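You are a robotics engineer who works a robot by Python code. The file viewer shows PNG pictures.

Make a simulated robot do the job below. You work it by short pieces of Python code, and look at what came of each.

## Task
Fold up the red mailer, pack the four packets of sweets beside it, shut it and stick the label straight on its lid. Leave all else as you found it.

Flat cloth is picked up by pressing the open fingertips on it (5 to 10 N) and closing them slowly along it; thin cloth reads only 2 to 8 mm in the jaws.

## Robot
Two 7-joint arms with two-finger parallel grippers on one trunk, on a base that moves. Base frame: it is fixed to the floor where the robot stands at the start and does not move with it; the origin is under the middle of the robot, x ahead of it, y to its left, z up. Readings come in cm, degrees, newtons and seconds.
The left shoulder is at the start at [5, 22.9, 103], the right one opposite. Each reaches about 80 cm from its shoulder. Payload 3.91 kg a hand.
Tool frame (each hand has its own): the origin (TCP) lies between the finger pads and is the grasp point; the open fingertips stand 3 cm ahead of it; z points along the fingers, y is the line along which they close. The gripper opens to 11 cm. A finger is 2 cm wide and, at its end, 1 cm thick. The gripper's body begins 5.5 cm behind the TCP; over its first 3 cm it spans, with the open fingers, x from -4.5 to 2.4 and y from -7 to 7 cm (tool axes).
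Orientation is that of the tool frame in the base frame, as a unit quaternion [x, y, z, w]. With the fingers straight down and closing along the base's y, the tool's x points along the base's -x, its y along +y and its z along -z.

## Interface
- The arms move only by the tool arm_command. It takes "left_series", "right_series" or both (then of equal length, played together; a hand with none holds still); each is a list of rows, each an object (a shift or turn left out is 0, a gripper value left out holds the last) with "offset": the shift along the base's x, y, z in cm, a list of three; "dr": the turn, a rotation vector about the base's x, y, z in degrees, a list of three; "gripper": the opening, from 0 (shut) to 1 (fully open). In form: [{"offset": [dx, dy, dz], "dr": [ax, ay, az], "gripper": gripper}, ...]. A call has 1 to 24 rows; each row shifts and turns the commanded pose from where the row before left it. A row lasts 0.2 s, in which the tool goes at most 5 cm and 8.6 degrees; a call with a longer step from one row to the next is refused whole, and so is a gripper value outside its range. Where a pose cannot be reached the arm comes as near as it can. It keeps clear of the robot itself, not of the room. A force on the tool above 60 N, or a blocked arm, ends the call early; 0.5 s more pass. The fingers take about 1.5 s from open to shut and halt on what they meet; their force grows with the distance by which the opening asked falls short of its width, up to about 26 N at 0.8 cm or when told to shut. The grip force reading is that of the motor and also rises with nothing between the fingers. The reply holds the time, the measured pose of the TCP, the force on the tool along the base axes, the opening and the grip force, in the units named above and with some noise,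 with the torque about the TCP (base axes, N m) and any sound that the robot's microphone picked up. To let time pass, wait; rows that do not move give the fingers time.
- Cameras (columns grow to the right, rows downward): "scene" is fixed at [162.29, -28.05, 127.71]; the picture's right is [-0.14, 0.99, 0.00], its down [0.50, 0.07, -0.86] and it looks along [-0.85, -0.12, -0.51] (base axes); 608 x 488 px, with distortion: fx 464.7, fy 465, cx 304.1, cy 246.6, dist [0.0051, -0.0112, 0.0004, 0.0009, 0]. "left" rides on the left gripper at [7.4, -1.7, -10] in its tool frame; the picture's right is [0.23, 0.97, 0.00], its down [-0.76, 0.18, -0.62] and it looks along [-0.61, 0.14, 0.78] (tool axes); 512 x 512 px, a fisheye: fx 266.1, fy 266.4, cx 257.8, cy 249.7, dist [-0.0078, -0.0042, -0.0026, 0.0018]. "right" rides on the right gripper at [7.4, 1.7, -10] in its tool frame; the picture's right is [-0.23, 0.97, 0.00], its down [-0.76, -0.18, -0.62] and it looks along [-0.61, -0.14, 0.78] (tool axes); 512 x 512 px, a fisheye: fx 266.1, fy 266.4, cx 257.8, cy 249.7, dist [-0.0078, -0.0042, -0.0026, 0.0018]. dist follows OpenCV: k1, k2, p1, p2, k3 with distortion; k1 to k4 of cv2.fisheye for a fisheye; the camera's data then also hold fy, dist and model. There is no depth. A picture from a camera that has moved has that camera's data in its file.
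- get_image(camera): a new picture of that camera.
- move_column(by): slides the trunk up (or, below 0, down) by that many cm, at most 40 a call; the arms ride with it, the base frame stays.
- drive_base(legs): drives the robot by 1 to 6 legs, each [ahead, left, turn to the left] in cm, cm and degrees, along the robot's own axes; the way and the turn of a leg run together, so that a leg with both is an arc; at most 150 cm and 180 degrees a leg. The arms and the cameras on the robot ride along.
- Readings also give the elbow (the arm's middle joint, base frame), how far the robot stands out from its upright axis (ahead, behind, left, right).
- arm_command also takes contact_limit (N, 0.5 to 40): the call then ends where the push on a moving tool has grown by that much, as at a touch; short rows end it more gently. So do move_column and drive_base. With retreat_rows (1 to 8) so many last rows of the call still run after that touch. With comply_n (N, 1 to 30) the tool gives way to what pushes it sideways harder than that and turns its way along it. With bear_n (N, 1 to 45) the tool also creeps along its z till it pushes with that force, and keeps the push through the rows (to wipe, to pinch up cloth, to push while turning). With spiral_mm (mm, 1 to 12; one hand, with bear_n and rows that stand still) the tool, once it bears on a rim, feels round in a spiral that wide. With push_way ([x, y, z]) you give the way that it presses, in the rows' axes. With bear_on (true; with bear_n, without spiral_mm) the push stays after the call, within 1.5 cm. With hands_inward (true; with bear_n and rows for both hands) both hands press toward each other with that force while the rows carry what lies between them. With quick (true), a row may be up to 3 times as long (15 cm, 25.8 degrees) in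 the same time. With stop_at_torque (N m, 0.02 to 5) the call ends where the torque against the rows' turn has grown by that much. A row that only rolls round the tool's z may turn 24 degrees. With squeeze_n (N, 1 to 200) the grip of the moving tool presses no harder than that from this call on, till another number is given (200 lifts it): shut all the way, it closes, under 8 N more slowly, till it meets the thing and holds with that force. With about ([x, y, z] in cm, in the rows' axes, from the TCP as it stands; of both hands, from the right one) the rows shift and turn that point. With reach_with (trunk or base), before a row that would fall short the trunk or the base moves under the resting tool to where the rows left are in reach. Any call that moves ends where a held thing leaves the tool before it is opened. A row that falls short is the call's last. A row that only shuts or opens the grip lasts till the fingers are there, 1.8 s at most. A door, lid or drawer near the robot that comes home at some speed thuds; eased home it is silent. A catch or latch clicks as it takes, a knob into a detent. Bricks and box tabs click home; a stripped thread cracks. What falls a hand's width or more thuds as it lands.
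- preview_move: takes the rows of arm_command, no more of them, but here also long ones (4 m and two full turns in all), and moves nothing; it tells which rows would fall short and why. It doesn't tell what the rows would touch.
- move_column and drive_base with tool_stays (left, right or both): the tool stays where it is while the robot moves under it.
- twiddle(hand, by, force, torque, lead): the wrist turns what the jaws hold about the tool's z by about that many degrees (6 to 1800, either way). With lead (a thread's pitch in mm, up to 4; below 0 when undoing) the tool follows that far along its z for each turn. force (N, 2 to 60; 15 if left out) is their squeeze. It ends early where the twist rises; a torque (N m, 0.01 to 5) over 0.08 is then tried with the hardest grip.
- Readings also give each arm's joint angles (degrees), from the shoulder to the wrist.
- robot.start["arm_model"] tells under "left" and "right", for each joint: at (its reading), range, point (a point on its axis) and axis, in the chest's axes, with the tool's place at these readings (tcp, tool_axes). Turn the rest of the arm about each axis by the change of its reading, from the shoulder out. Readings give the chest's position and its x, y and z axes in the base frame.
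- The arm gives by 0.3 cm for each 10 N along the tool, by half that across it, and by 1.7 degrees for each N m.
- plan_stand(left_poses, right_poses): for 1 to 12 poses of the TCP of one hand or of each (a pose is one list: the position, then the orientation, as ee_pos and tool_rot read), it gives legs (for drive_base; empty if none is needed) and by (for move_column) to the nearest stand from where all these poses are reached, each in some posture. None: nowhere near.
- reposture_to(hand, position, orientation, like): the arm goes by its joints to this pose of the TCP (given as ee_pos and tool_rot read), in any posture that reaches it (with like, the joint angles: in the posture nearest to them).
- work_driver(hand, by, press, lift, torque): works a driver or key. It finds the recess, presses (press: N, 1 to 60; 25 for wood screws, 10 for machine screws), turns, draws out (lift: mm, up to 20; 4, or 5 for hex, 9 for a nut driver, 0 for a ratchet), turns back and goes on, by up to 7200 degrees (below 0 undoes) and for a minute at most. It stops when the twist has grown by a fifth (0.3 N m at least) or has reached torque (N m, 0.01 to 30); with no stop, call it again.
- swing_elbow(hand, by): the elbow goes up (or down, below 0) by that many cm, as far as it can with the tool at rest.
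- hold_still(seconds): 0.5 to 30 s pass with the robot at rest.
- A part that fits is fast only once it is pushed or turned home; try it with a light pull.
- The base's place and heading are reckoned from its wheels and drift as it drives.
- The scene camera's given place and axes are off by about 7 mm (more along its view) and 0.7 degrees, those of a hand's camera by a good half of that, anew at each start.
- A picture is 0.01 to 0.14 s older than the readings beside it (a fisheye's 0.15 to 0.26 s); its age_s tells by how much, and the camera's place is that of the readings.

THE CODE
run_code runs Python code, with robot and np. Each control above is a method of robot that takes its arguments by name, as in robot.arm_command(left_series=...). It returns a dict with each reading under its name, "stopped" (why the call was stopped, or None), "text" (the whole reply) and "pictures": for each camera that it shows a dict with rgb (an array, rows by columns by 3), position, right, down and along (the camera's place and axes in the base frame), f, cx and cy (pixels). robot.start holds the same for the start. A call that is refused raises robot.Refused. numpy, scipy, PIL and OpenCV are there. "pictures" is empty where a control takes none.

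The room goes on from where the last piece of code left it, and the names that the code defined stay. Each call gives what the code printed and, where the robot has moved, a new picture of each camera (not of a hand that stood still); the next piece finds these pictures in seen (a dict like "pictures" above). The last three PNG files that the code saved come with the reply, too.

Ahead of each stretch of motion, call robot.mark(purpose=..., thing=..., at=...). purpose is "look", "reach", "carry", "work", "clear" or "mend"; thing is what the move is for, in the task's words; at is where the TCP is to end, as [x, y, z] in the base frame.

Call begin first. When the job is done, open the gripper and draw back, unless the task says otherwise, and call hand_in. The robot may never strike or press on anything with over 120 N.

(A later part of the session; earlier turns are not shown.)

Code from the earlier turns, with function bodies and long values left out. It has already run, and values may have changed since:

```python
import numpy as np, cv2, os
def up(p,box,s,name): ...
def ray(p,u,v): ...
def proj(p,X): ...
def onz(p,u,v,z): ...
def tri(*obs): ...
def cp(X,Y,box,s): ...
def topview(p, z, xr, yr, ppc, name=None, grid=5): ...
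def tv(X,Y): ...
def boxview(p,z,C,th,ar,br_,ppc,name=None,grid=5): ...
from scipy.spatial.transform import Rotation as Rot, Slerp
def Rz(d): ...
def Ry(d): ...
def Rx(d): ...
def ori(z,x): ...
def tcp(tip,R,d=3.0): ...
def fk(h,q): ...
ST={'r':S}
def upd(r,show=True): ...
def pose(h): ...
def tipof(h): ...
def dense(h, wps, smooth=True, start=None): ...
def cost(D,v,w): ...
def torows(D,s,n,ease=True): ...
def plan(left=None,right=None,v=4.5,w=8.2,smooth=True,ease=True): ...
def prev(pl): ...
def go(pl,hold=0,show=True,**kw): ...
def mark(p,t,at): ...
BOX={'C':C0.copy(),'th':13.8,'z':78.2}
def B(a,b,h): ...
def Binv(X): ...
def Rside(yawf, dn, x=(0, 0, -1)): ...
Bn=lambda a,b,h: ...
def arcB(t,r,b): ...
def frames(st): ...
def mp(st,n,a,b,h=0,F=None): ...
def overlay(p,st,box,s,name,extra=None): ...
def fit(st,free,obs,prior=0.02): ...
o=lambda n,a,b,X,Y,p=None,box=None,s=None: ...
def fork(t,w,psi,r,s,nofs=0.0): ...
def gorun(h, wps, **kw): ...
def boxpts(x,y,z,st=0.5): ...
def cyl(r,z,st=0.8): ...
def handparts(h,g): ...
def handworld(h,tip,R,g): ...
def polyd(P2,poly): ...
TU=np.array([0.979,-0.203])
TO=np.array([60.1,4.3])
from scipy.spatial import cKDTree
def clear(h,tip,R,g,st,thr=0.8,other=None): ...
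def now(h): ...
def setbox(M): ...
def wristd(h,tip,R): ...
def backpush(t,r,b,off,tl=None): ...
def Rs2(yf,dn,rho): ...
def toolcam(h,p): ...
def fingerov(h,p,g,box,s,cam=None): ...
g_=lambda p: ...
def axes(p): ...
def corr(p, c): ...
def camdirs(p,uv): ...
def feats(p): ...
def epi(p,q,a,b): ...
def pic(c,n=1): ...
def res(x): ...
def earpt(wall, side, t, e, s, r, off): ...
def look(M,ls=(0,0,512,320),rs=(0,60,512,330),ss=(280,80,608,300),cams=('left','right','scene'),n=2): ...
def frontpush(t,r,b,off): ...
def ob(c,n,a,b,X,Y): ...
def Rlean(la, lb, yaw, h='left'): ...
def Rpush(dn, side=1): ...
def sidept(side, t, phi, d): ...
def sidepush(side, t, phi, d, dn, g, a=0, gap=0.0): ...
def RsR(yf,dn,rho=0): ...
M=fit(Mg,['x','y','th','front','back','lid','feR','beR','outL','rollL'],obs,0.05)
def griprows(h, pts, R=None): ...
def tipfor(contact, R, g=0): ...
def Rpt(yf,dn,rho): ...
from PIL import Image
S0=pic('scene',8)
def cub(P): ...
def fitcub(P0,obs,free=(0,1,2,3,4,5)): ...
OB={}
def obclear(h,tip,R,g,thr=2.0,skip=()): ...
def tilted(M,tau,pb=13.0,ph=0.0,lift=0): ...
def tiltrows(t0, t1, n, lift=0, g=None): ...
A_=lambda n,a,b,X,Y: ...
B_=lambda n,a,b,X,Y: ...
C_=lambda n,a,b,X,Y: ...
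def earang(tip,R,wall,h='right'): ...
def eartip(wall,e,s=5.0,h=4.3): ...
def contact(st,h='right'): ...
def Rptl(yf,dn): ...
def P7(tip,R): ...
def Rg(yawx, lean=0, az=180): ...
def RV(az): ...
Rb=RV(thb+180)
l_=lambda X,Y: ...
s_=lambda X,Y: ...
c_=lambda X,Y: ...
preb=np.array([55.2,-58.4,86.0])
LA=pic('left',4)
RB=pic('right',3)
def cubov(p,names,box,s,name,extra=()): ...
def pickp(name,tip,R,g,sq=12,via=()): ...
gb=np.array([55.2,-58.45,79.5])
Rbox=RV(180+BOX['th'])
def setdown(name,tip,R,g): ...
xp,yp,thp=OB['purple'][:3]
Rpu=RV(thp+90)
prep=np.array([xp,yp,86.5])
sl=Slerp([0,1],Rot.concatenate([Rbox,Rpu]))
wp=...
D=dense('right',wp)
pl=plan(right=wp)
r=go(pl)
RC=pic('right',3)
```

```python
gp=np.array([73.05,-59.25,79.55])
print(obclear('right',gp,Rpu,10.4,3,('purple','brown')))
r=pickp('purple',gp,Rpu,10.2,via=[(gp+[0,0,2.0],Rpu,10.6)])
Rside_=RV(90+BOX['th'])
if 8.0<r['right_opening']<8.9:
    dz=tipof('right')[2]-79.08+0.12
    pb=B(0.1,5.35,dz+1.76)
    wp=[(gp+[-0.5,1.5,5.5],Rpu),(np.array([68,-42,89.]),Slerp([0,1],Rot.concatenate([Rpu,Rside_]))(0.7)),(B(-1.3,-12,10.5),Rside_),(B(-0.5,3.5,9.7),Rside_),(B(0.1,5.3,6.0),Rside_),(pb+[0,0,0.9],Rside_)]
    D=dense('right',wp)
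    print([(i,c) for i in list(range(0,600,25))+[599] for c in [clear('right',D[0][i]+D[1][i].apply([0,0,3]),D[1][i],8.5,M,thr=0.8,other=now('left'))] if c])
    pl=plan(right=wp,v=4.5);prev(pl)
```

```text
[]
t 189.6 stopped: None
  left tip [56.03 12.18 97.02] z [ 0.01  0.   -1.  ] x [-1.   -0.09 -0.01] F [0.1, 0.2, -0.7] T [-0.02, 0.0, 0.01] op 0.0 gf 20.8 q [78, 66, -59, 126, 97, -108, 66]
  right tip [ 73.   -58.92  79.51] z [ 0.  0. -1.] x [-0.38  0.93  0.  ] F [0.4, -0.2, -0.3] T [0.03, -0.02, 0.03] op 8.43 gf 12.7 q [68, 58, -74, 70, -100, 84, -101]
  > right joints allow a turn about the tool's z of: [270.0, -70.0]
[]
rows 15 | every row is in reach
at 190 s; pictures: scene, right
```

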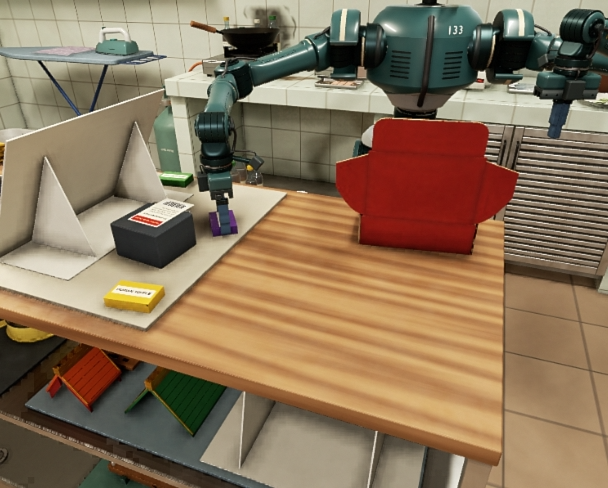

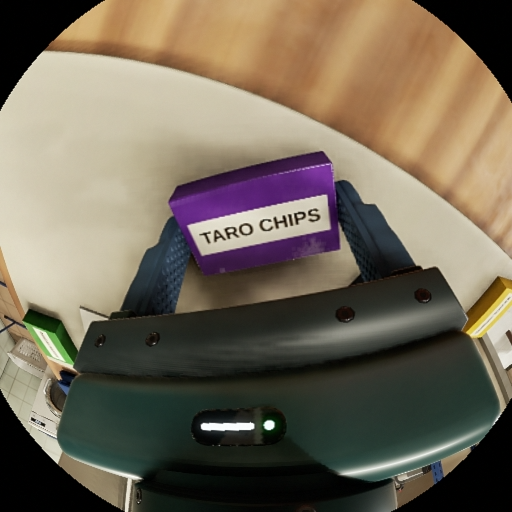

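```python
mark('carry','purple packet of sweets',tcp(pb,Rside_))
r=go(pl)
print(Binv(tipof('right')))
if not r['stopped']: r=setdown('purple',pb,Rside_,9.5)
V=look(M,rs=(40,0,480,320),cams=('right',))
up(g_(LA),(280,0,480,200),5.5,'a.png')
```

```text
t 193.0 stopped: None
  left tip [56.04 12.17 97.03] z [ 0.01  0.   -1.  ] x [-1.   -0.09 -0.01] F [-0.3, -0.7, -0.2] T [0.01, 0.0, 0.0] op 0.0 gf 20.3 q [77, 66, -60, 127, 97, -108, 66]
  right tip [ 69.25 -11.22  81.38] z [ 0. -0. -1.] x [ 0.06  1.   -0.  ] F [0.7, -0.9, 0.2] T [-0.02, 0.0, 0.01] op 8.43 gf 12.7 q [74, 5, -82, 74, -108, 92, -19]
  > right joints allow a turn about the tool's z of: [210.0, -150.0]
[0.12 5.17 3.16]
t 194.1 stopped: stopped in row 3 (right hand): the force on the tool changed by as much as was asked; the commanded pose now lies on the row's line, as far along as the tool got
  left tip [56.02 12.18 97.01] z [ 0.  0. -1.] x [-1.   -0.09 -0.  ] F [-0.3, 0.5, -0.1] T [0.02, 0.01, -0.01] op 0.0 gf 20.4 q [77, 66, -60, 127, 97, -108, 66]
  right tip [ 69.21 -11.13  80.92] z [ 0.  0. -1.] x [0.06 1.   0.  ] F [0.2, -0.5, -0.5] T [-0.01, -0.02, 0.0] op 8.43 gf 12.5 q [73, 5, -82, 74, -108, 91, -19]
  > right joints allow a turn about the tool's z of: [210.0, -150.0]
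  > stopped in row 3 (right hand): the force on the tool changed by as much as was asked; the commanded pose now lies on the row's line, as far along as the tool got
box coords [0.07 5.27 2.7 ]
at 195 s; pictures: scene, right, b.png, a.png
```

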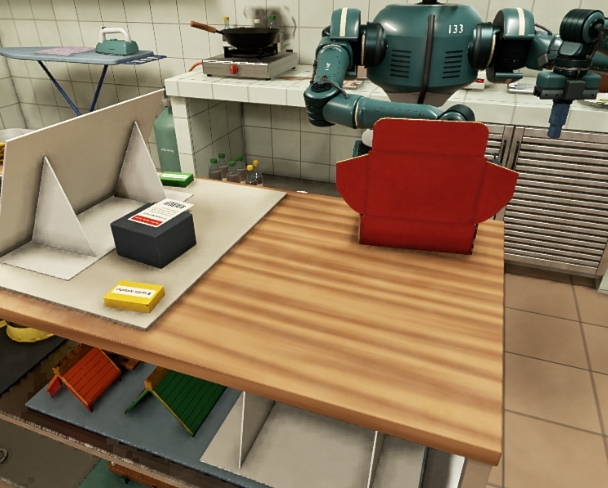

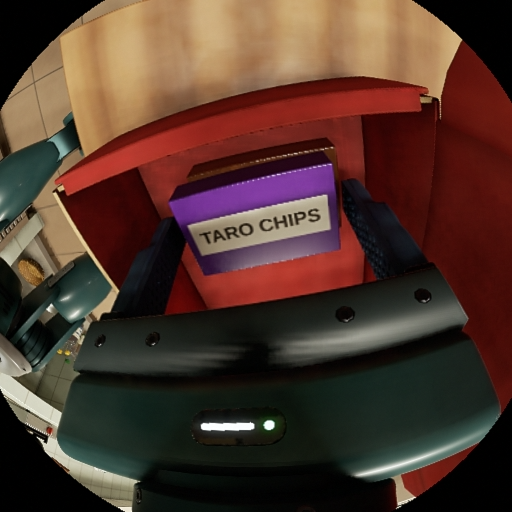

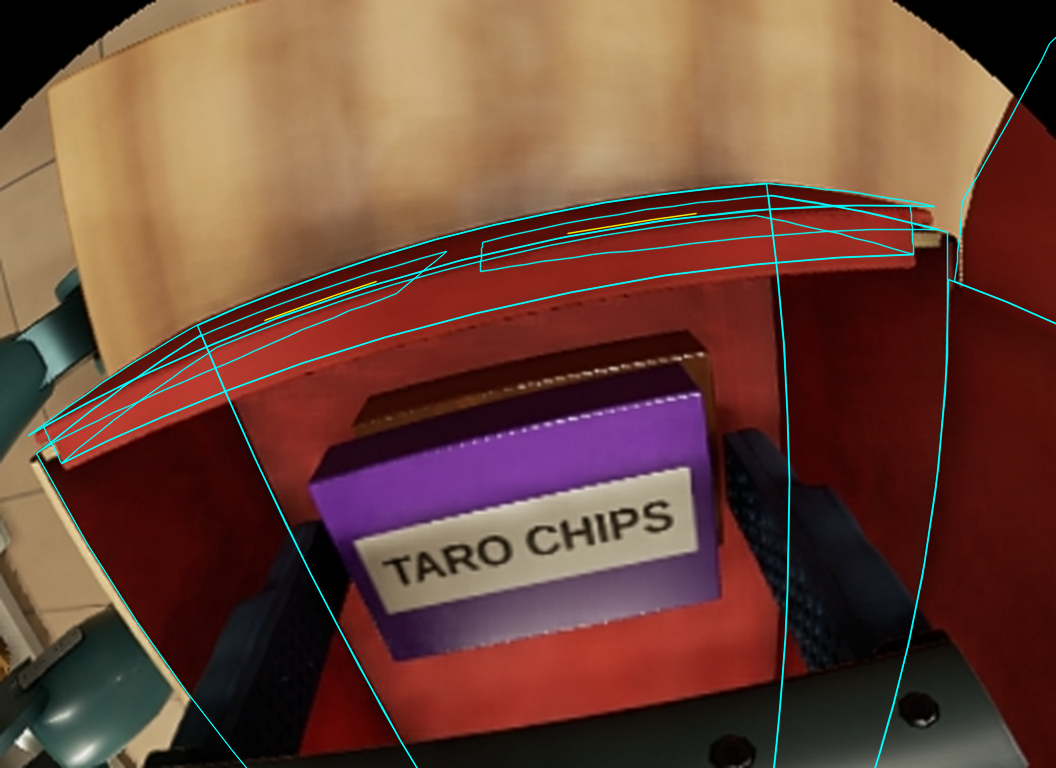

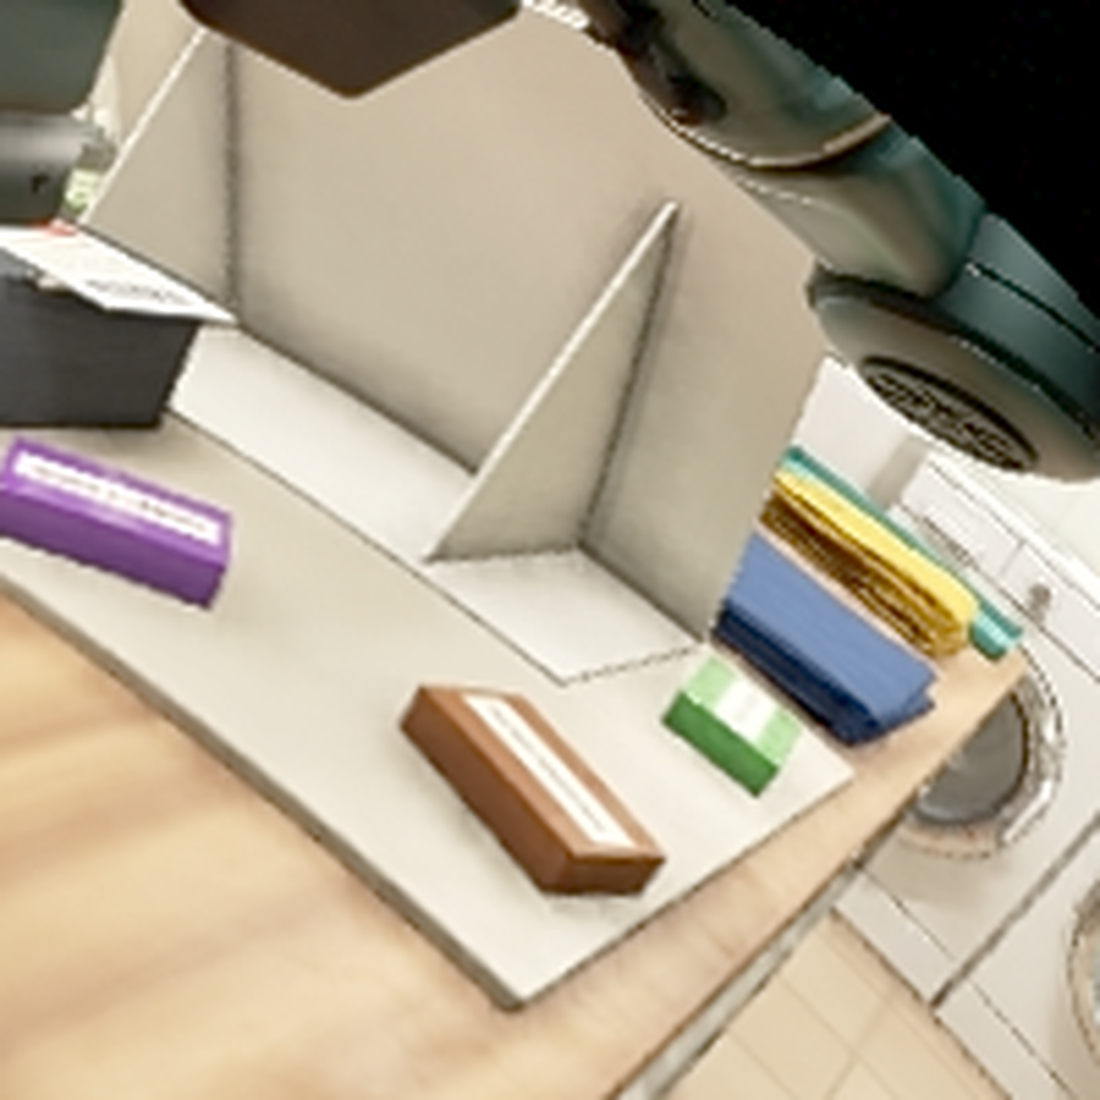

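```python
a_=lambda X,Y:cp(X,Y,(280,0),5.5)
apex,e=tri((LA,*a_(672,204)),(S0,*s_(677,210)));print('apex',apex,e)
bk_,e=tri((LA,*a_(582,545)),(S0,*s_(570,572)));print('back bottom',bk_,e)
foot=onz(LA,*a_(427,558),79.35);pf=onz(LA,*a_(707,641),79.35);pc=onz(LA,*a_(567,683),79.35);print(foot,pf,pc)
farb=onz(S0,*s_(158,795),79.35);print(farb)
nn=np.cross(farb-bk_,apex-bk_);nn/=np.linalg.norm(nn)
def onplane(p,uv,P,n):
    d=np.array(ray(p,*uv)).reshape(-1)[-3:];return p['position']+d*((P-p['position'])@n)/(d@n)
tn=onplane(S0,s_(820,43),apex,nn);tf_=onplane(S0,s_(32,305),apex,nn);print('top near',tn,'top far',tf_,'edge',onplane(LA,a_(828,355),apex,nn),onplane(LA,a_(707,641),apex,nn))
fb=pf+(tf_-tn)
u,v=np.meshgrid(np.linspace(0,1,90),np.linspace(0,1,60));u=u.ravel()[:,None];v=v.ravel()[:,None]
PART=np.concatenate([pf+u*(fb-pf)+v*(tn-pf),bk_+u*(foot-bk_)*(1-v)+v*(apex-bk_)]);PT=cKDTree(PART)
def pclear(tip,R,g,h='right'): return {k:round(float(PT.query(P)[0].min()),1) for k,P in handworld(h,tip,R,g).items()}
xg,yg,thg=OB['green'][:3];gg=np.array([xg,yg,79.7])
for lean in(0,10,15,20,25): print(lean,pclear(gg,Rg(thg,lean,thg),7.5),pclear(gg+[0,1.5,0],Rg(thg,lean,thg),7.5),clear('right',B(0,-3.5,0.7),Rg(86.6,lean,86.6),6.3,M,thr=2))
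cubov(RC,['green'],(30,240,130,340),8,'a.png');cubov(RB,['green'],(40,210,150,320),8,'b.png')
```

```text
apex [ 63.68 -80.33  99.68] [0.24, 0.24]
back bottom [ 60.8  -91.57  80.01] [0.28, 0.28]
[ 65.26 -76.69  79.35] [ 52.5  -93.43  79.35] [ 56.98 -72.49  79.35]
[ 84.4  -98.32  79.35]
top near [ 57.5  -75.06 105.58] top far [ 96.48 -85.77 105.19] edge [ 55.01 -79.16  97.77] [ 52.64 -89.11  80.45]
0 {'f+': 5.0, 'f-': 10.6, 'body': 0.3, 'wrist': 1.7, 'cam': 5.6} {'f+': 6.3, 'f-': 11.4, 'body': 1.3, 'wrist': 2.0, 'cam': 6.6} ['f+/base 0.7', 'f+/table 0.9', 'f-/base 0.7', 'f-/table 0.9', 'body/lid 2.0']
10 {'f+': 6.2, 'f-': 11.3, 'body': 2.1, 'wrist': 2.3, 'cam': 7.8} {'f+': 7.5, 'f-': 12.2, 'body': 3.3, 'wrist': 2.8, 'cam': 8.9} ['f+/base 0.5', 'f+/table 0.8', 'f-/base 0.5', 'f-/table 0.8', 'body/lid 1.9']
15 {'f+': 6.9, 'f-': 11.7, 'body': 3.2, 'wrist': 2.8, 'cam': 9.0} {'f+': 8.1, 'f-': 12.6, 'body': 4.5, 'wrist': 3.4, 'cam': 10.2} ['f+/base 0.5', 'f+/table 0.7', 'f-/base 0.5', 'f-/table 0.7', 'body/lid 1.9']
20 {'f+': 7.6, 'f-': 12.2, 'body': 4.4, 'wrist': 3.7, 'cam': 10.3} {'f+': 8.8, 'f-': 13.1, 'body': 5.6, 'wrist': 4.5, 'cam': 11.5} ['f+/base 0.4', 'f+/table 0.6', 'f-/base 0.4', 'f-/table 0.6', 'body/back 2.0', 'body/lid 1.8', 'cam/stripL 1.3', 'cam/inL 1.5']
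25 {'f+': 8.3, 'f-': 12.6, 'body': 5.6, 'wrist': 4.9, 'cam': 11.7} {'f+': 9.5, 'f-': 13.6, 'body': 6.8, 'wrist': 5.9, 'cam': 12.9} ['f+/base 0.3', 'f+/table 0.5', 'f-/base 0.3', 'f-/table 0.5', 'body/front 1.8', 'body/back 1.8', 'body/lid 1.8', 'cam/feL 1.9', 'cam/beL 0.7', 'cam/outL 0.8', 'cam/stripL 0.0', 'cam/inL 0.2']
at 195 s; pictures: a.png, b.png
```

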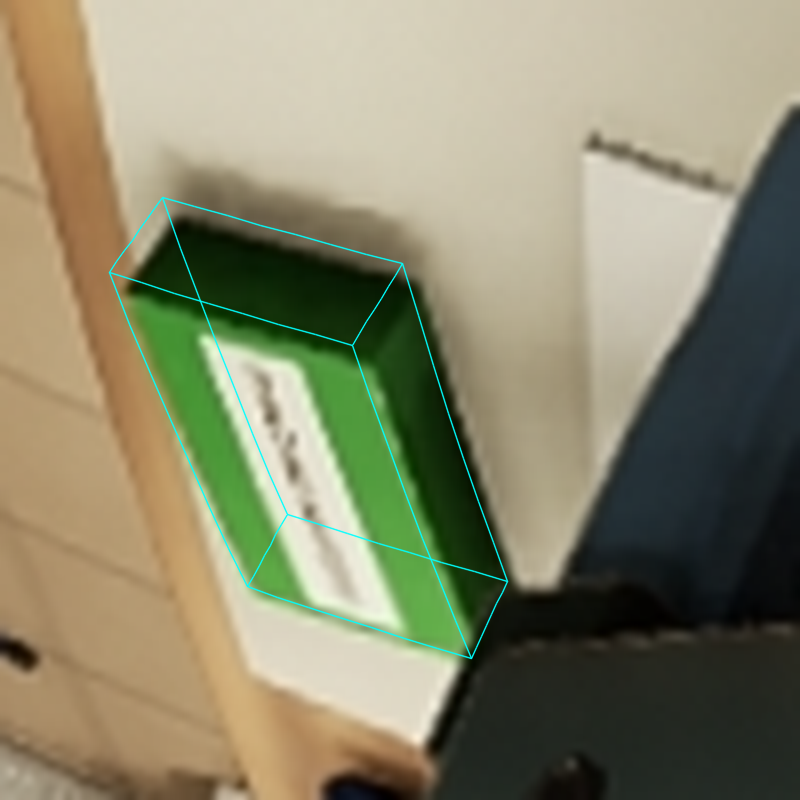

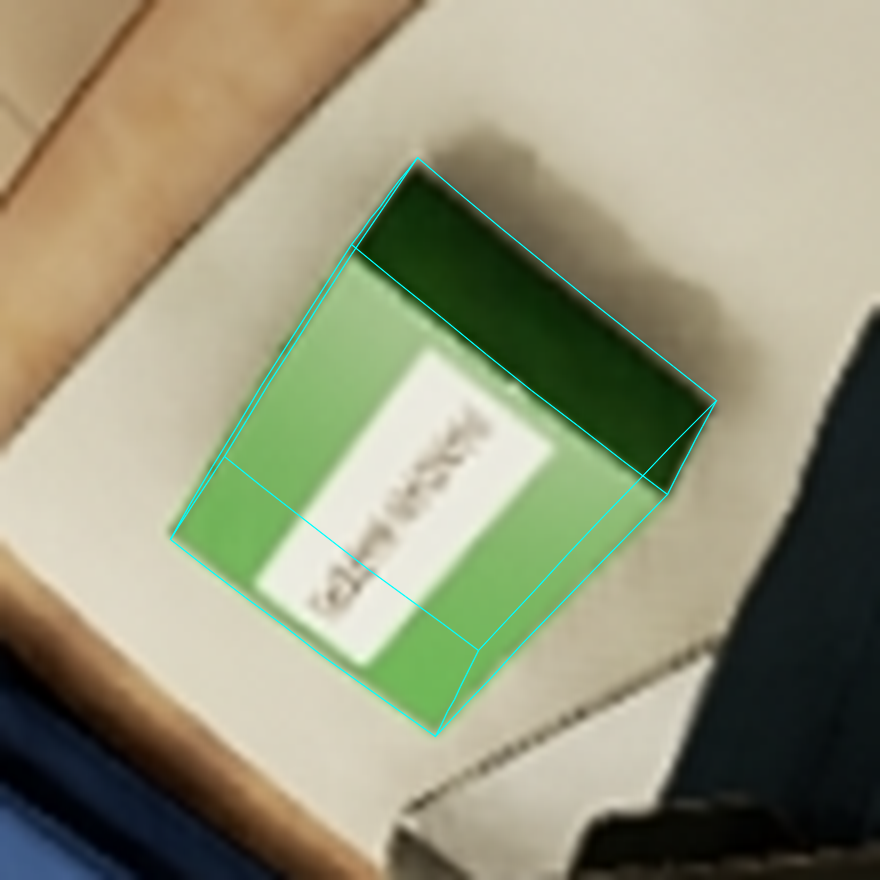

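```python
OB['green'][:2]=(49.75,-79.7)
Rgr=Rg(thg,20,thg);gg=np.array([49.8,-79.0,79.7]);preg=gg+np.array([0,3.0,5.5])
sl=Slerp([0,1],Rot.concatenate([Rside_,Rgr]))
wp=[(B(0.05,5.2,6.0),Rside_,9.5),(B(-0.7,3.0,9.7),Rside_,9.5),(B(-2.5,-12,11),sl(0.15),9.0),(np.array([55,-50,89.5]),sl(0.7),8.2),(np.array([50,-68,87.5]),Rgr,8),(preg,Rgr,8)]
D=dense('right',wp)
print([(i,c) for i in list(range(0,600,25))+[599] for c in [clear('right',D[0][i]+D[1][i].apply([0,0,3]),D[1][i],D[2][i],M,thr=0.7)] if c])
print(min(min(pclear(D[0][i]+D[1][i].apply([0,0,3]),D[1][i],8).values()) for i in range(300,600,20)))
pl=plan(right=wp);prev(pl);prev(plan(right=wp+[(gg,Rgr,7)]))
mark('reach','green packet of sweets',tcp(preg,Rgr))
r=go(pl)
RD=pic('right',3);cubov(RD,['green'],(0,0,512,330),2.4,'a.png')
```

```text
[]
5.7
rows 18 | every row is in reach
rows 19 | every row is in reach
t 198.8 stopped: None
  left tip [56.03 12.18 97.02] z [ 0.01  0.   -1.  ] x [-1.   -0.09 -0.01] F [-0.3, -0.3, 0.1] T [-0.01, 0.02, -0.02] op 0.0 gf 20.5 q [78, 66, -59, 127, 97, -108, 66]
  right tip [ 49.99 -75.96  85.48] z [-0.02 -0.34 -0.94] x [ 0.07  0.94 -0.34] F [-0.3, 0.8, 0.3] T [0.02, 0.01, -0.01] op 8.03 gf 0.1 q [67, 104, -82, 106, -109, 78, -79]
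  > right joints allow a turn about the tool's z of: [250.0, -90.0]
at 199 s; pictures: scene, right, a.png
```

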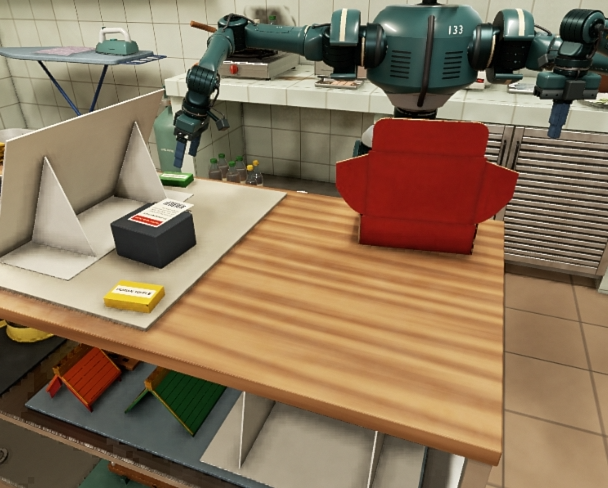

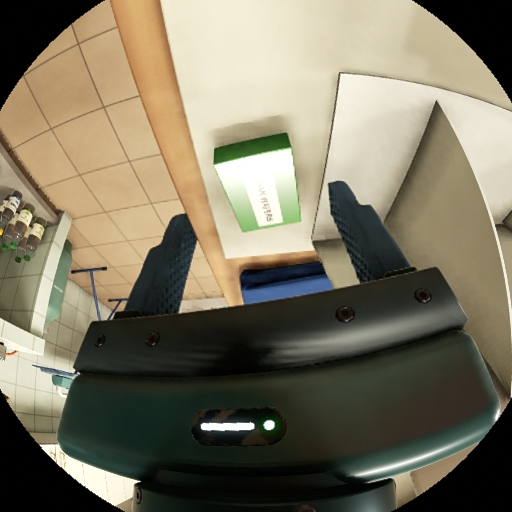

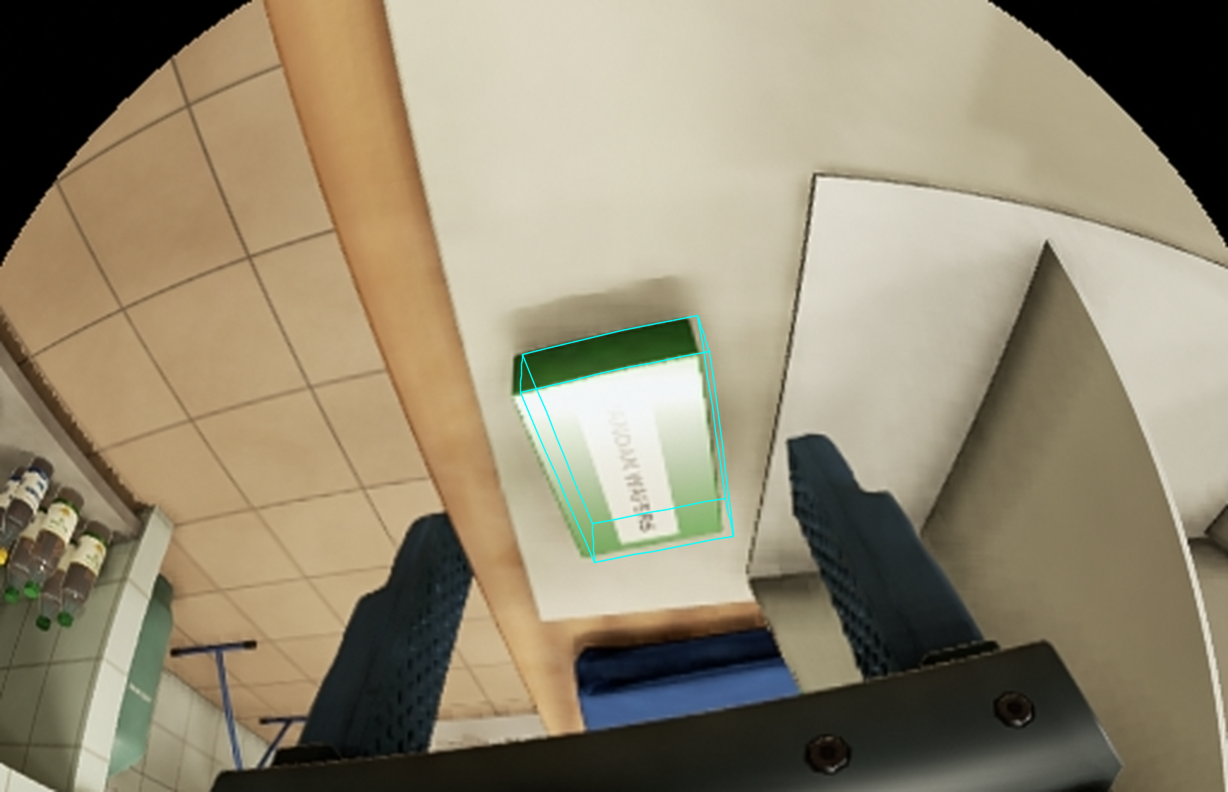

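```python
print(ST['r']['right_elbow'])
Rgr=Rg(thg-0.8,20,thg-0.8);gg=np.array([49.45,-78.9,79.75])
r=pickp('green',gg,Rgr,6.9,via=[(gg+[0,0.9,2.0],Rgr,7.4)])
Rgb=Rg(90+BOX['th'],20,90+BOX['th'])
if 5.0<r['right_opening']<5.8:
    dz=tipof('right')[2]-79.08+0.12
    pb=B(0.1,-3.6,dz)
    wp=[(gg+[0,3.5,4.0],Rgr),(np.array([52,-62,87.5]),Rgr),(B(-4,-20,11),Rgb),(B(-0.6,-5.2,10.0),Rgb),(B(0.1,-3.6,5.5),Rgb),(pb+[0,0,0.8],Rgb)]
    D=dense('right',wp)
    print([(i,c) for i in list(range(0,600,25))+[599] for c in [clear('right',D[0][i]+D[1][i].apply([0,0,3]),D[1][i],5.5,M,thr=0.8,other=now('left'))] if c])
    # packet corners against the right wall on the way in
    for i in range(400,600,20): print(np.round(Binv(D[0][i]+D[1][i].apply([0,0,3])),1),end=' ')
    pl=plan(right=wp,v=4.5);prev(pl)
```

```text
[21.32, -67.96, 113.75]
t 201.4 stopped: None
  left tip [56.03 12.18 97.02] z [ 0.01  0.   -1.  ] x [-1.   -0.09 -0.01] F [0.1, -0.1, -0.6] T [-0.01, -0.01, 0.0] op 0.0 gf 19.4 q [78, 66, -59, 127, 97, -108, 66]
  right tip [ 49.21 -78.99  79.57] z [-0.03 -0.35 -0.94] x [ 0.08  0.93 -0.35] F [0.1, -0.7, 0.4] T [0.01, -0.02, 0.03] op 5.43 gf 12.8 q [62, 101, -88, 99, -111, 67, -78]
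  > right joints allow a turn about the tool's z of: [250.0, -90.0]
[]
[ -4.  -19.9  11. ] [ -3.3 -17.4  11. ] [ -2.7 -14.7  10.9] [ -2.2 -11.9  10.8] [-1.6 -9.3 10.6] [-1.2 -7.1 10.4] [-0.7 -5.5 10.1] [-0.3 -4.4  8.9] [ 0.1 -3.6  6.1] [ 0.1 -3.6  3.7] rows 18 | every row is in reach
at 201 s; pictures: scene, right
```

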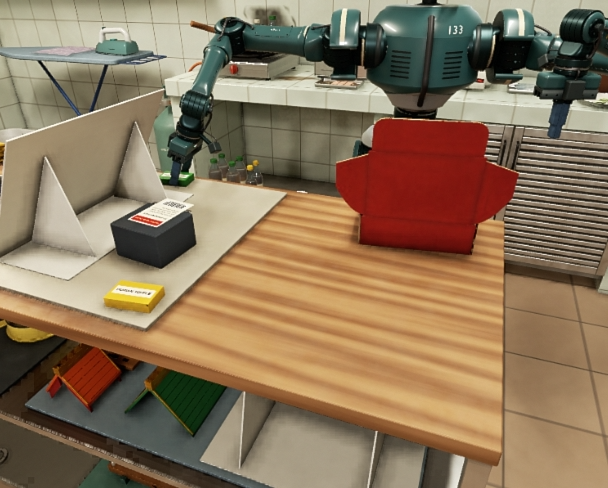

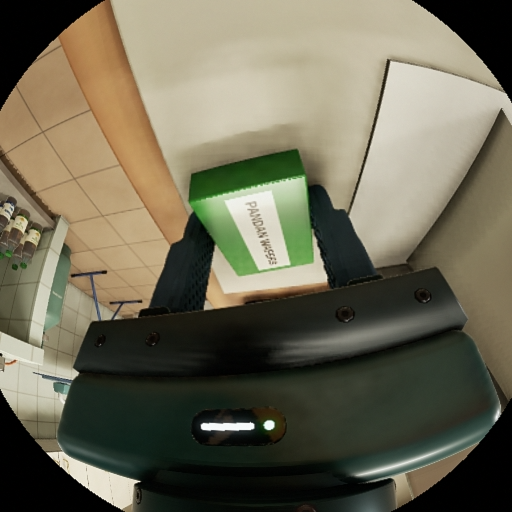

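```python
mark('carry','green packet of sweets',tcp(pb,Rgb))
r=go(pl)
print(Binv(tipof('right')))
if not r['stopped']: r=setdown('green',pb,Rgb,6.8)
V=look(M,rs=(40,0,480,320),cams=('right',))
# stands for the yellow packet
xy,yy,thy=OB['yellow'][:3]
def shoulder(x,y,hd,z,h='right'): return np.array([x,y,z])+Rz(hd).apply([4.8,-23 if h=='right' else 22.8,0])
for lean in(20,24,28):
    Ry_=Rg(thy-90,lean,thy+90);ty=np.array([xy,yy,79.7]);w=tcp(ty,Ry_,22)
    print(lean,w,obclear('right',ty,Ry_,10.5,6,('yellow',)),pclear(ty,Ry_,10.5),clear('right',B(0.3,-4.1,2.8),Rg(BOX['th'],lean,180+BOX['th']),9.3,M,thr=1.5))
    for x,y,hd in((20.7,-28,45),(19.5,-34,45),(19.5,-34,50),(18.5,-40,50),(18.5,-40,55),(17,-46,60)):
        print('   ',x,y,hd,'u',round((np.array([x,y])-TO)@TU,1),[round(float(np.linalg.norm(w-shoulder(x,y,hd,z))),1) for z in(111,103)])
```

```text
t 205.5 stopped: None
  left tip [56.04 12.17 97.02] z [ 0.01  0.   -1.  ] x [-1.   -0.09 -0.01] F [-0.4, -0.4, 0.7] T [-0.03, 0.01, 0.04] op 0.0 gf 20.9 q [77, 66, -59, 127, 97, -109, 66]
  right tip [ 68.97 -19.93  79.46] z [-0.02 -0.33 -0.94] x [ 0.06  0.94 -0.33] F [0.1, -0.4, -1.2] T [0.04, -0.01, -0.01] op 5.44 gf 12.6 q [85, 6, -104, 74, -96, 93, -17]
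  > right joints allow a turn about the tool's z of: [190.0, -150.0]
[ 0.35 -3.54  1.24]
t 206.7 stopped: stopped in row 2 (right hand): the force on the tool changed by as much as was asked; the commanded pose now lies on the row's line, as far along as the tool got
  left tip [56.03 12.18 97.02] z [ 0.01  0.   -1.  ] x [-1.   -0.09 -0.01] F [0.0, -1.2, -0.5] T [-0.01, 0.0, 0.02] op 0.0 gf 20.3 q [77, 66, -59, 127, 97, -109, 66]
  right tip [ 68.73 -19.97  78.98] z [-0.02 -0.34 -0.94] x [ 0.05  0.94 -0.35] F [-0.2, 0.0, 0.8] T [-0.04, -0.03, -0.03] op 5.44 gf 12.3 q [85, 6, -105, 74, -97, 93, -17]
  > right joints allow a turn about the tool's z of: [190.0, -150.0]
  > stopped in row 2 (right hand): the force on the tool changed by as much as was asked; the commanded pose now lies on the row's line, as far along as the tool got
box coords [ 0.11 -3.59  0.76]
20 [ 94.37 -65.62 100.37] ['body/disp 2.9'] {'f+': 20.6, 'f-': 30.3, 'body': 17.4, 'wrist': 13.6, 'cam': 18.7} ['f+/feR 0.9', 'f+/beR 1.2', 'f+/outR 1.2', 'f+/stripR 0.4', 'f+/inR 0.1']
    20.7 -28 45 u -32.0 [60.4, 59.5]
    19.5 -34 45 u -32.0 [59.3, 58.4]
    19.5 -34 50 u -32.0 [58.9, 58.0]
    18.5 -40 50 u -31.7 [58.0, 57.1]
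    18.5 -40 55 u -31.7 [57.7, 56.7]
    17 -46 60 u -32.0 [57.4, 56.5]
24 [ 92.95 -65.49  99.8 ] ['body/disp 2.2', 'wrist/disp 5.7'] {'f+': 20.6, 'f-': 30.3, 'body': 17.4, 'wrist': 13.3, 'cam': 18.5} ['f+/feR 0.9', 'f+/beR 1.3', 'f+/outR 1.2', 'f+/stripR 0.4', 'f+/inR 0.1']
    20.7 -28 45 u -32.0 [59.1, 58.2]
    19.5 -34 45 u -32.0 [58.0, 57.0]
    19.5 -34 50 u -32.0 [57.6, 56.6]
    18.5 -40 50 u -31.7 [56.8, 55.7]
    18.5 -40 55 u -31.7 [56.4, 55.4]
    17 -46 60 u -32.0 [56.1, 55.1]
28 [ 91.57 -65.36  99.12] ['body/disp 1.4', 'wrist/disp 5.0'] {'f+': 20.7, 'f-': 30.3, 'body': 17.4, 'wrist': 13.1, 'cam': 18.2} ['f+/feR 0.9', 'f+/beR 1.5', 'f+/outR 1.2', 'f+/stripR 0.4', 'f+/inR 0.1']
    20.7 -28 45 u -32.0 [58.0, 56.9]
    19.5 -34 45 u -32.0 [56.8, 55.7]
    19.5 -34 50 u -32.0 [56.5, 55.4]
    18.5 -40 50 u -31.7 [55.6, 54.4]
    18.5 -40 55 u -31.7 [55.2, 54.1]
    17 -46 60 u -32.0 [54.9, 53.8]
at 207 s; pictures: scene, right, b.png
```

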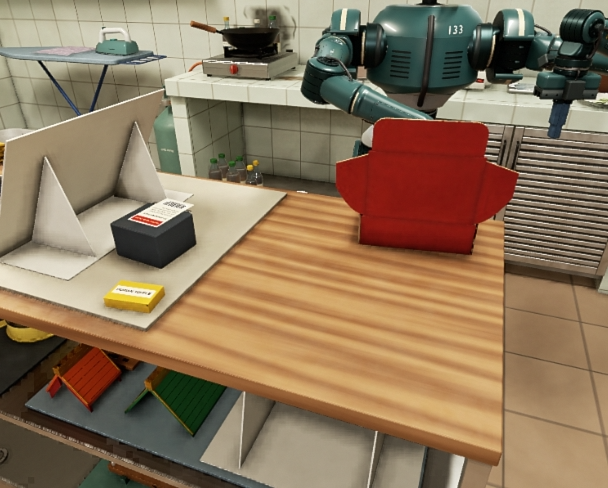

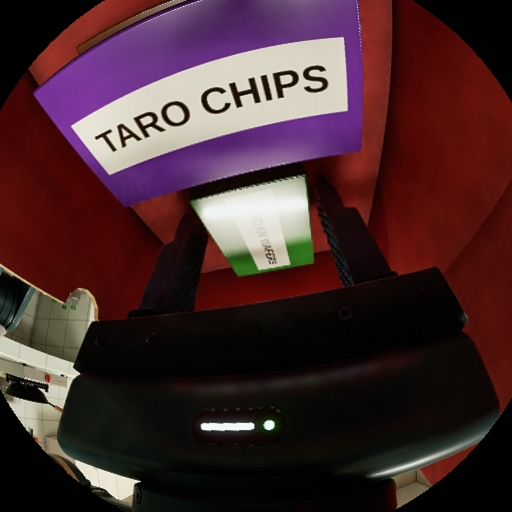

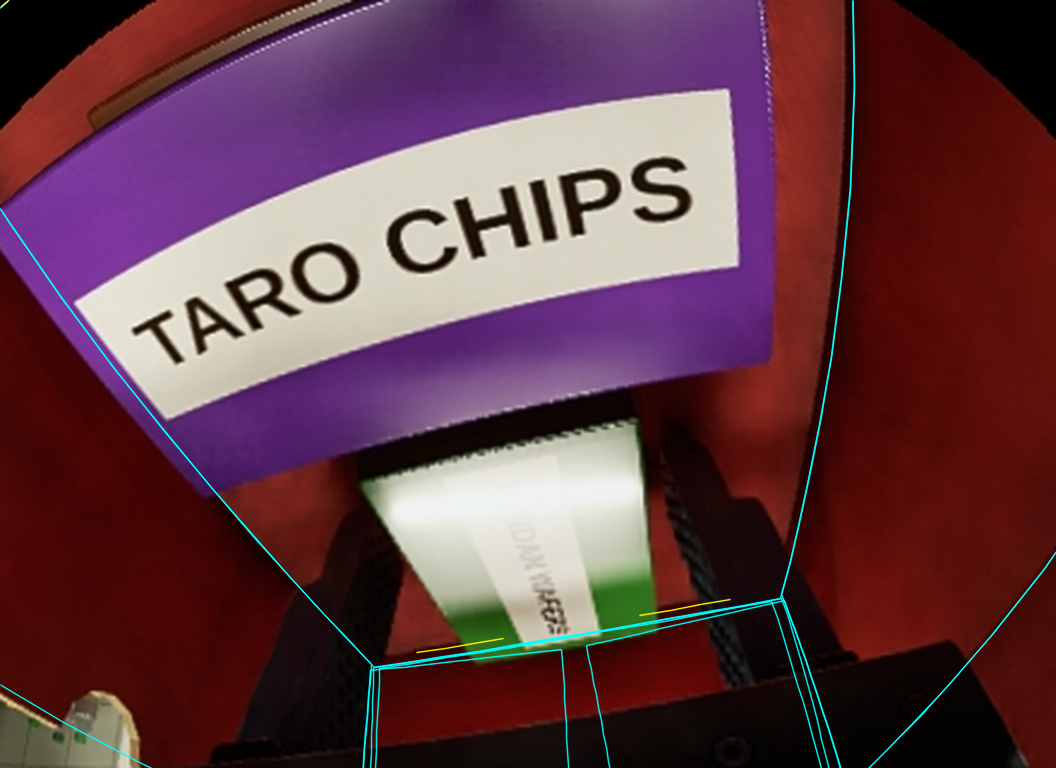

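```python
Rye=Rg(thy-90,24,thy+90);hov=np.array([89.5,-45,92.5])
R0_=pose('right')[1];sl=Slerp([0,1],Rot.concatenate([R0_,Rye]))
wp=[(B(0,-3.6,5.0),R0_,6.8),(B(-0.8,-5,10),R0_,7.0),(B(-3,-16,12.5),sl(0.25),8),(np.array([70,-44,92]),sl(0.65),9.5),(np.array([80,-46,92.5]),sl(0.9),10.5),(hov,Rye,11)]
D=dense('right',wp)
print([(i,c) for i in list(range(0,600,20))+[599] for c in [clear('right',D[0][i]+D[1][i].apply([0,0,3]),D[1][i],D[2][i],M,thr=0.9 if i<160 else 2.5)] if c])
pl=plan(right=wp);prev(pl)
def leg(x,y,hd):
    x0,y0,h0=ST['r']['robot x, y, heading'];t=np.radians(hd-h0)
    v=Rz(-h0-(hd-h0)/2).apply([x-x0,y-y0,0])/np.sinc(t/2/np.pi);return [float(v[0]),float(v[1]),float(hd-h0)]
print(leg(22.0,-31.1,55))
Lp=pic('left',3);up(g_(Lp),(60,0,300,120),5,'a.png')
```

```text
[(0, ['f+/base 0.4', 'f+/table 0.6', 'f-/base 0.5', 'f-/table 0.7'])]
rows 17 | every row is in reach
[-7.227934169864942, -15.709855399079238, 54.8]
at 207 s; pictures: scene, a.png
```

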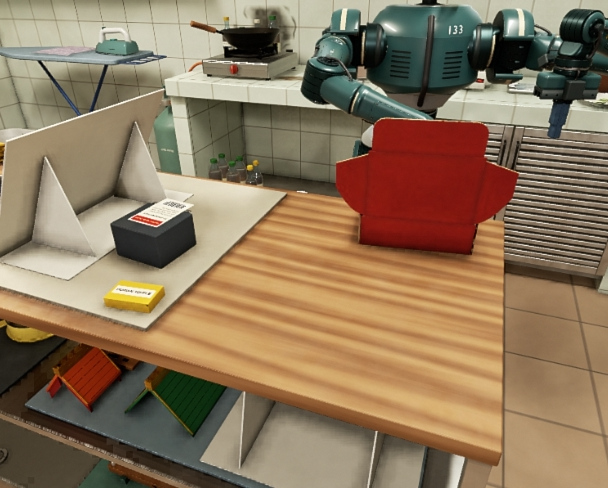

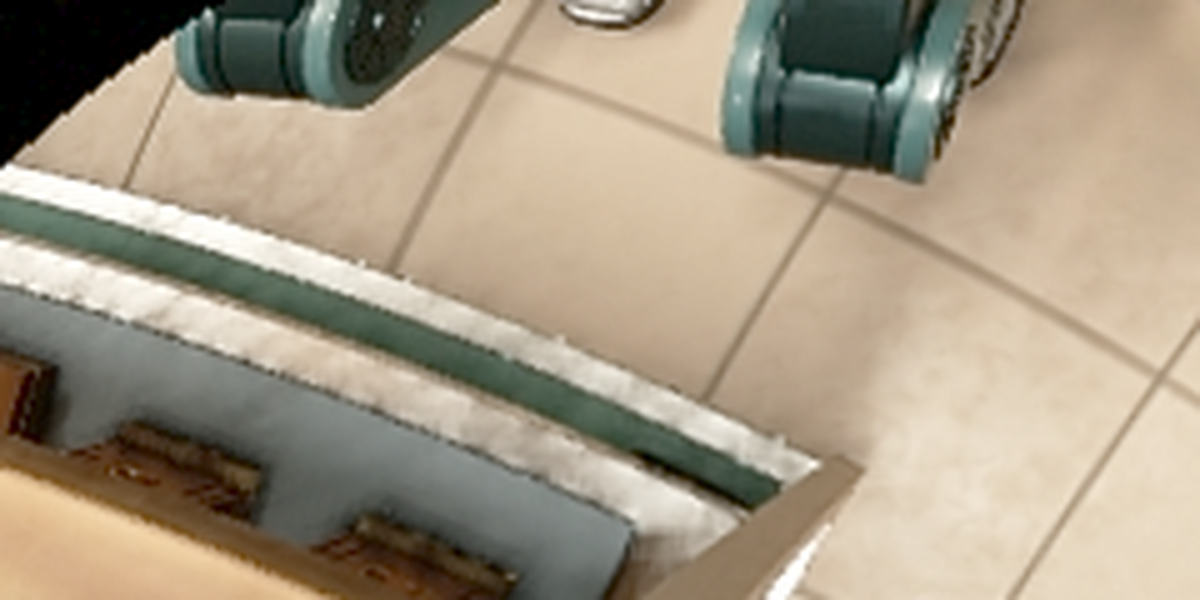

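```python
for z in(30,40,50): print(z,[np.round(onz(Lp,*cp(X,Y,(60,0),5),z),1) for X,Y in((185,85),(920,180))])
mark('reach','yellow packet of sweets',tcp(hov,Rye))
r=go(pl)
print('elbow',r['right_elbow'],PT.query(r['right_elbow'])[0])
RE=pic('right',3)
if not r['stopped']:
    r=upd(robot.drive_base(legs=[leg(22.0,-31.1,55)],tool_stays='right'))
    print(r['robot x, y, heading'],r['chest position'],'elbow',r['right_elbow'],PT.query(r['right_elbow'])[0],r['stands out'])
    RF=pic('right',3)
    cubov(RE,['disp','yellow'],(0,0,512,330),2.2,'a.png');cubov(RF,['disp','yellow'],(0,0,512,330),2.2,'b.png')
```

```text
30 [array([ 39. , -44.7,  30. ]), array([39.4,  2.9, 30. ])]
40 [array([ 40.2, -37.9,  40. ]), array([40.5,  3.8, 40. ])]
50 [array([ 41.4, -31. ,  50. ]), array([41.7,  4.7, 50. ])]
t 211.3 stopped: None
  left tip [56.03 12.17 97.03] z [ 0.01  0.   -1.  ] x [-1.   -0.09 -0.01] F [-0.5, 0.6, 0.0] T [0.0, -0.03, 0.0] op 0.0 gf 20.3 q [78, 66, -59, 126, 98, -109, 66]
  right tip [ 89.29 -44.87  92.47] z [ 0.4  -0.04 -0.91] x [ 0.91 -0.08  0.41] F [0.2, 0.2, 0.0] T [0.02, 0.0, -0.06] op 10.98 gf 0.1 q [92, 37, -92, 61, -100, 70, 31]
  > right joints allow a turn about the tool's z of: [140.0, -200.0]
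elbow [52.19, -54.32, 111.92] 22.32982290555579
t 219.4 stopped: None
  left tip [20.37 12.8  96.93] z [ 0.    0.01 -1.  ] x [-0.5  -0.86 -0.01] F [0.0, 0.0, 0.8] T [0.0, -0.01, 0.01] op 0.0 gf 20.1 q [78, 66, -59, 126, 98, -109, 66]
  right tip [ 89.51 -44.84  92.24] z [ 0.4  -0.04 -0.91] x [ 0.91 -0.08  0.41] F [-0.8, -0.2, 0.2] T [-0.04, 0.0, 0.0] op 10.98 gf 0.1 q [94, 116, -90, 113, -110, 81, 58]
[21.95, -31.03, 54.8] [22.18, -31.13, 111.14] elbow [60.74, -66.37, 110.46] 10.451780398184649 [39.5, 29.5, 57.2, 66.9]
at 219 s; pictures: scene, right, left, a.png, b.png
```

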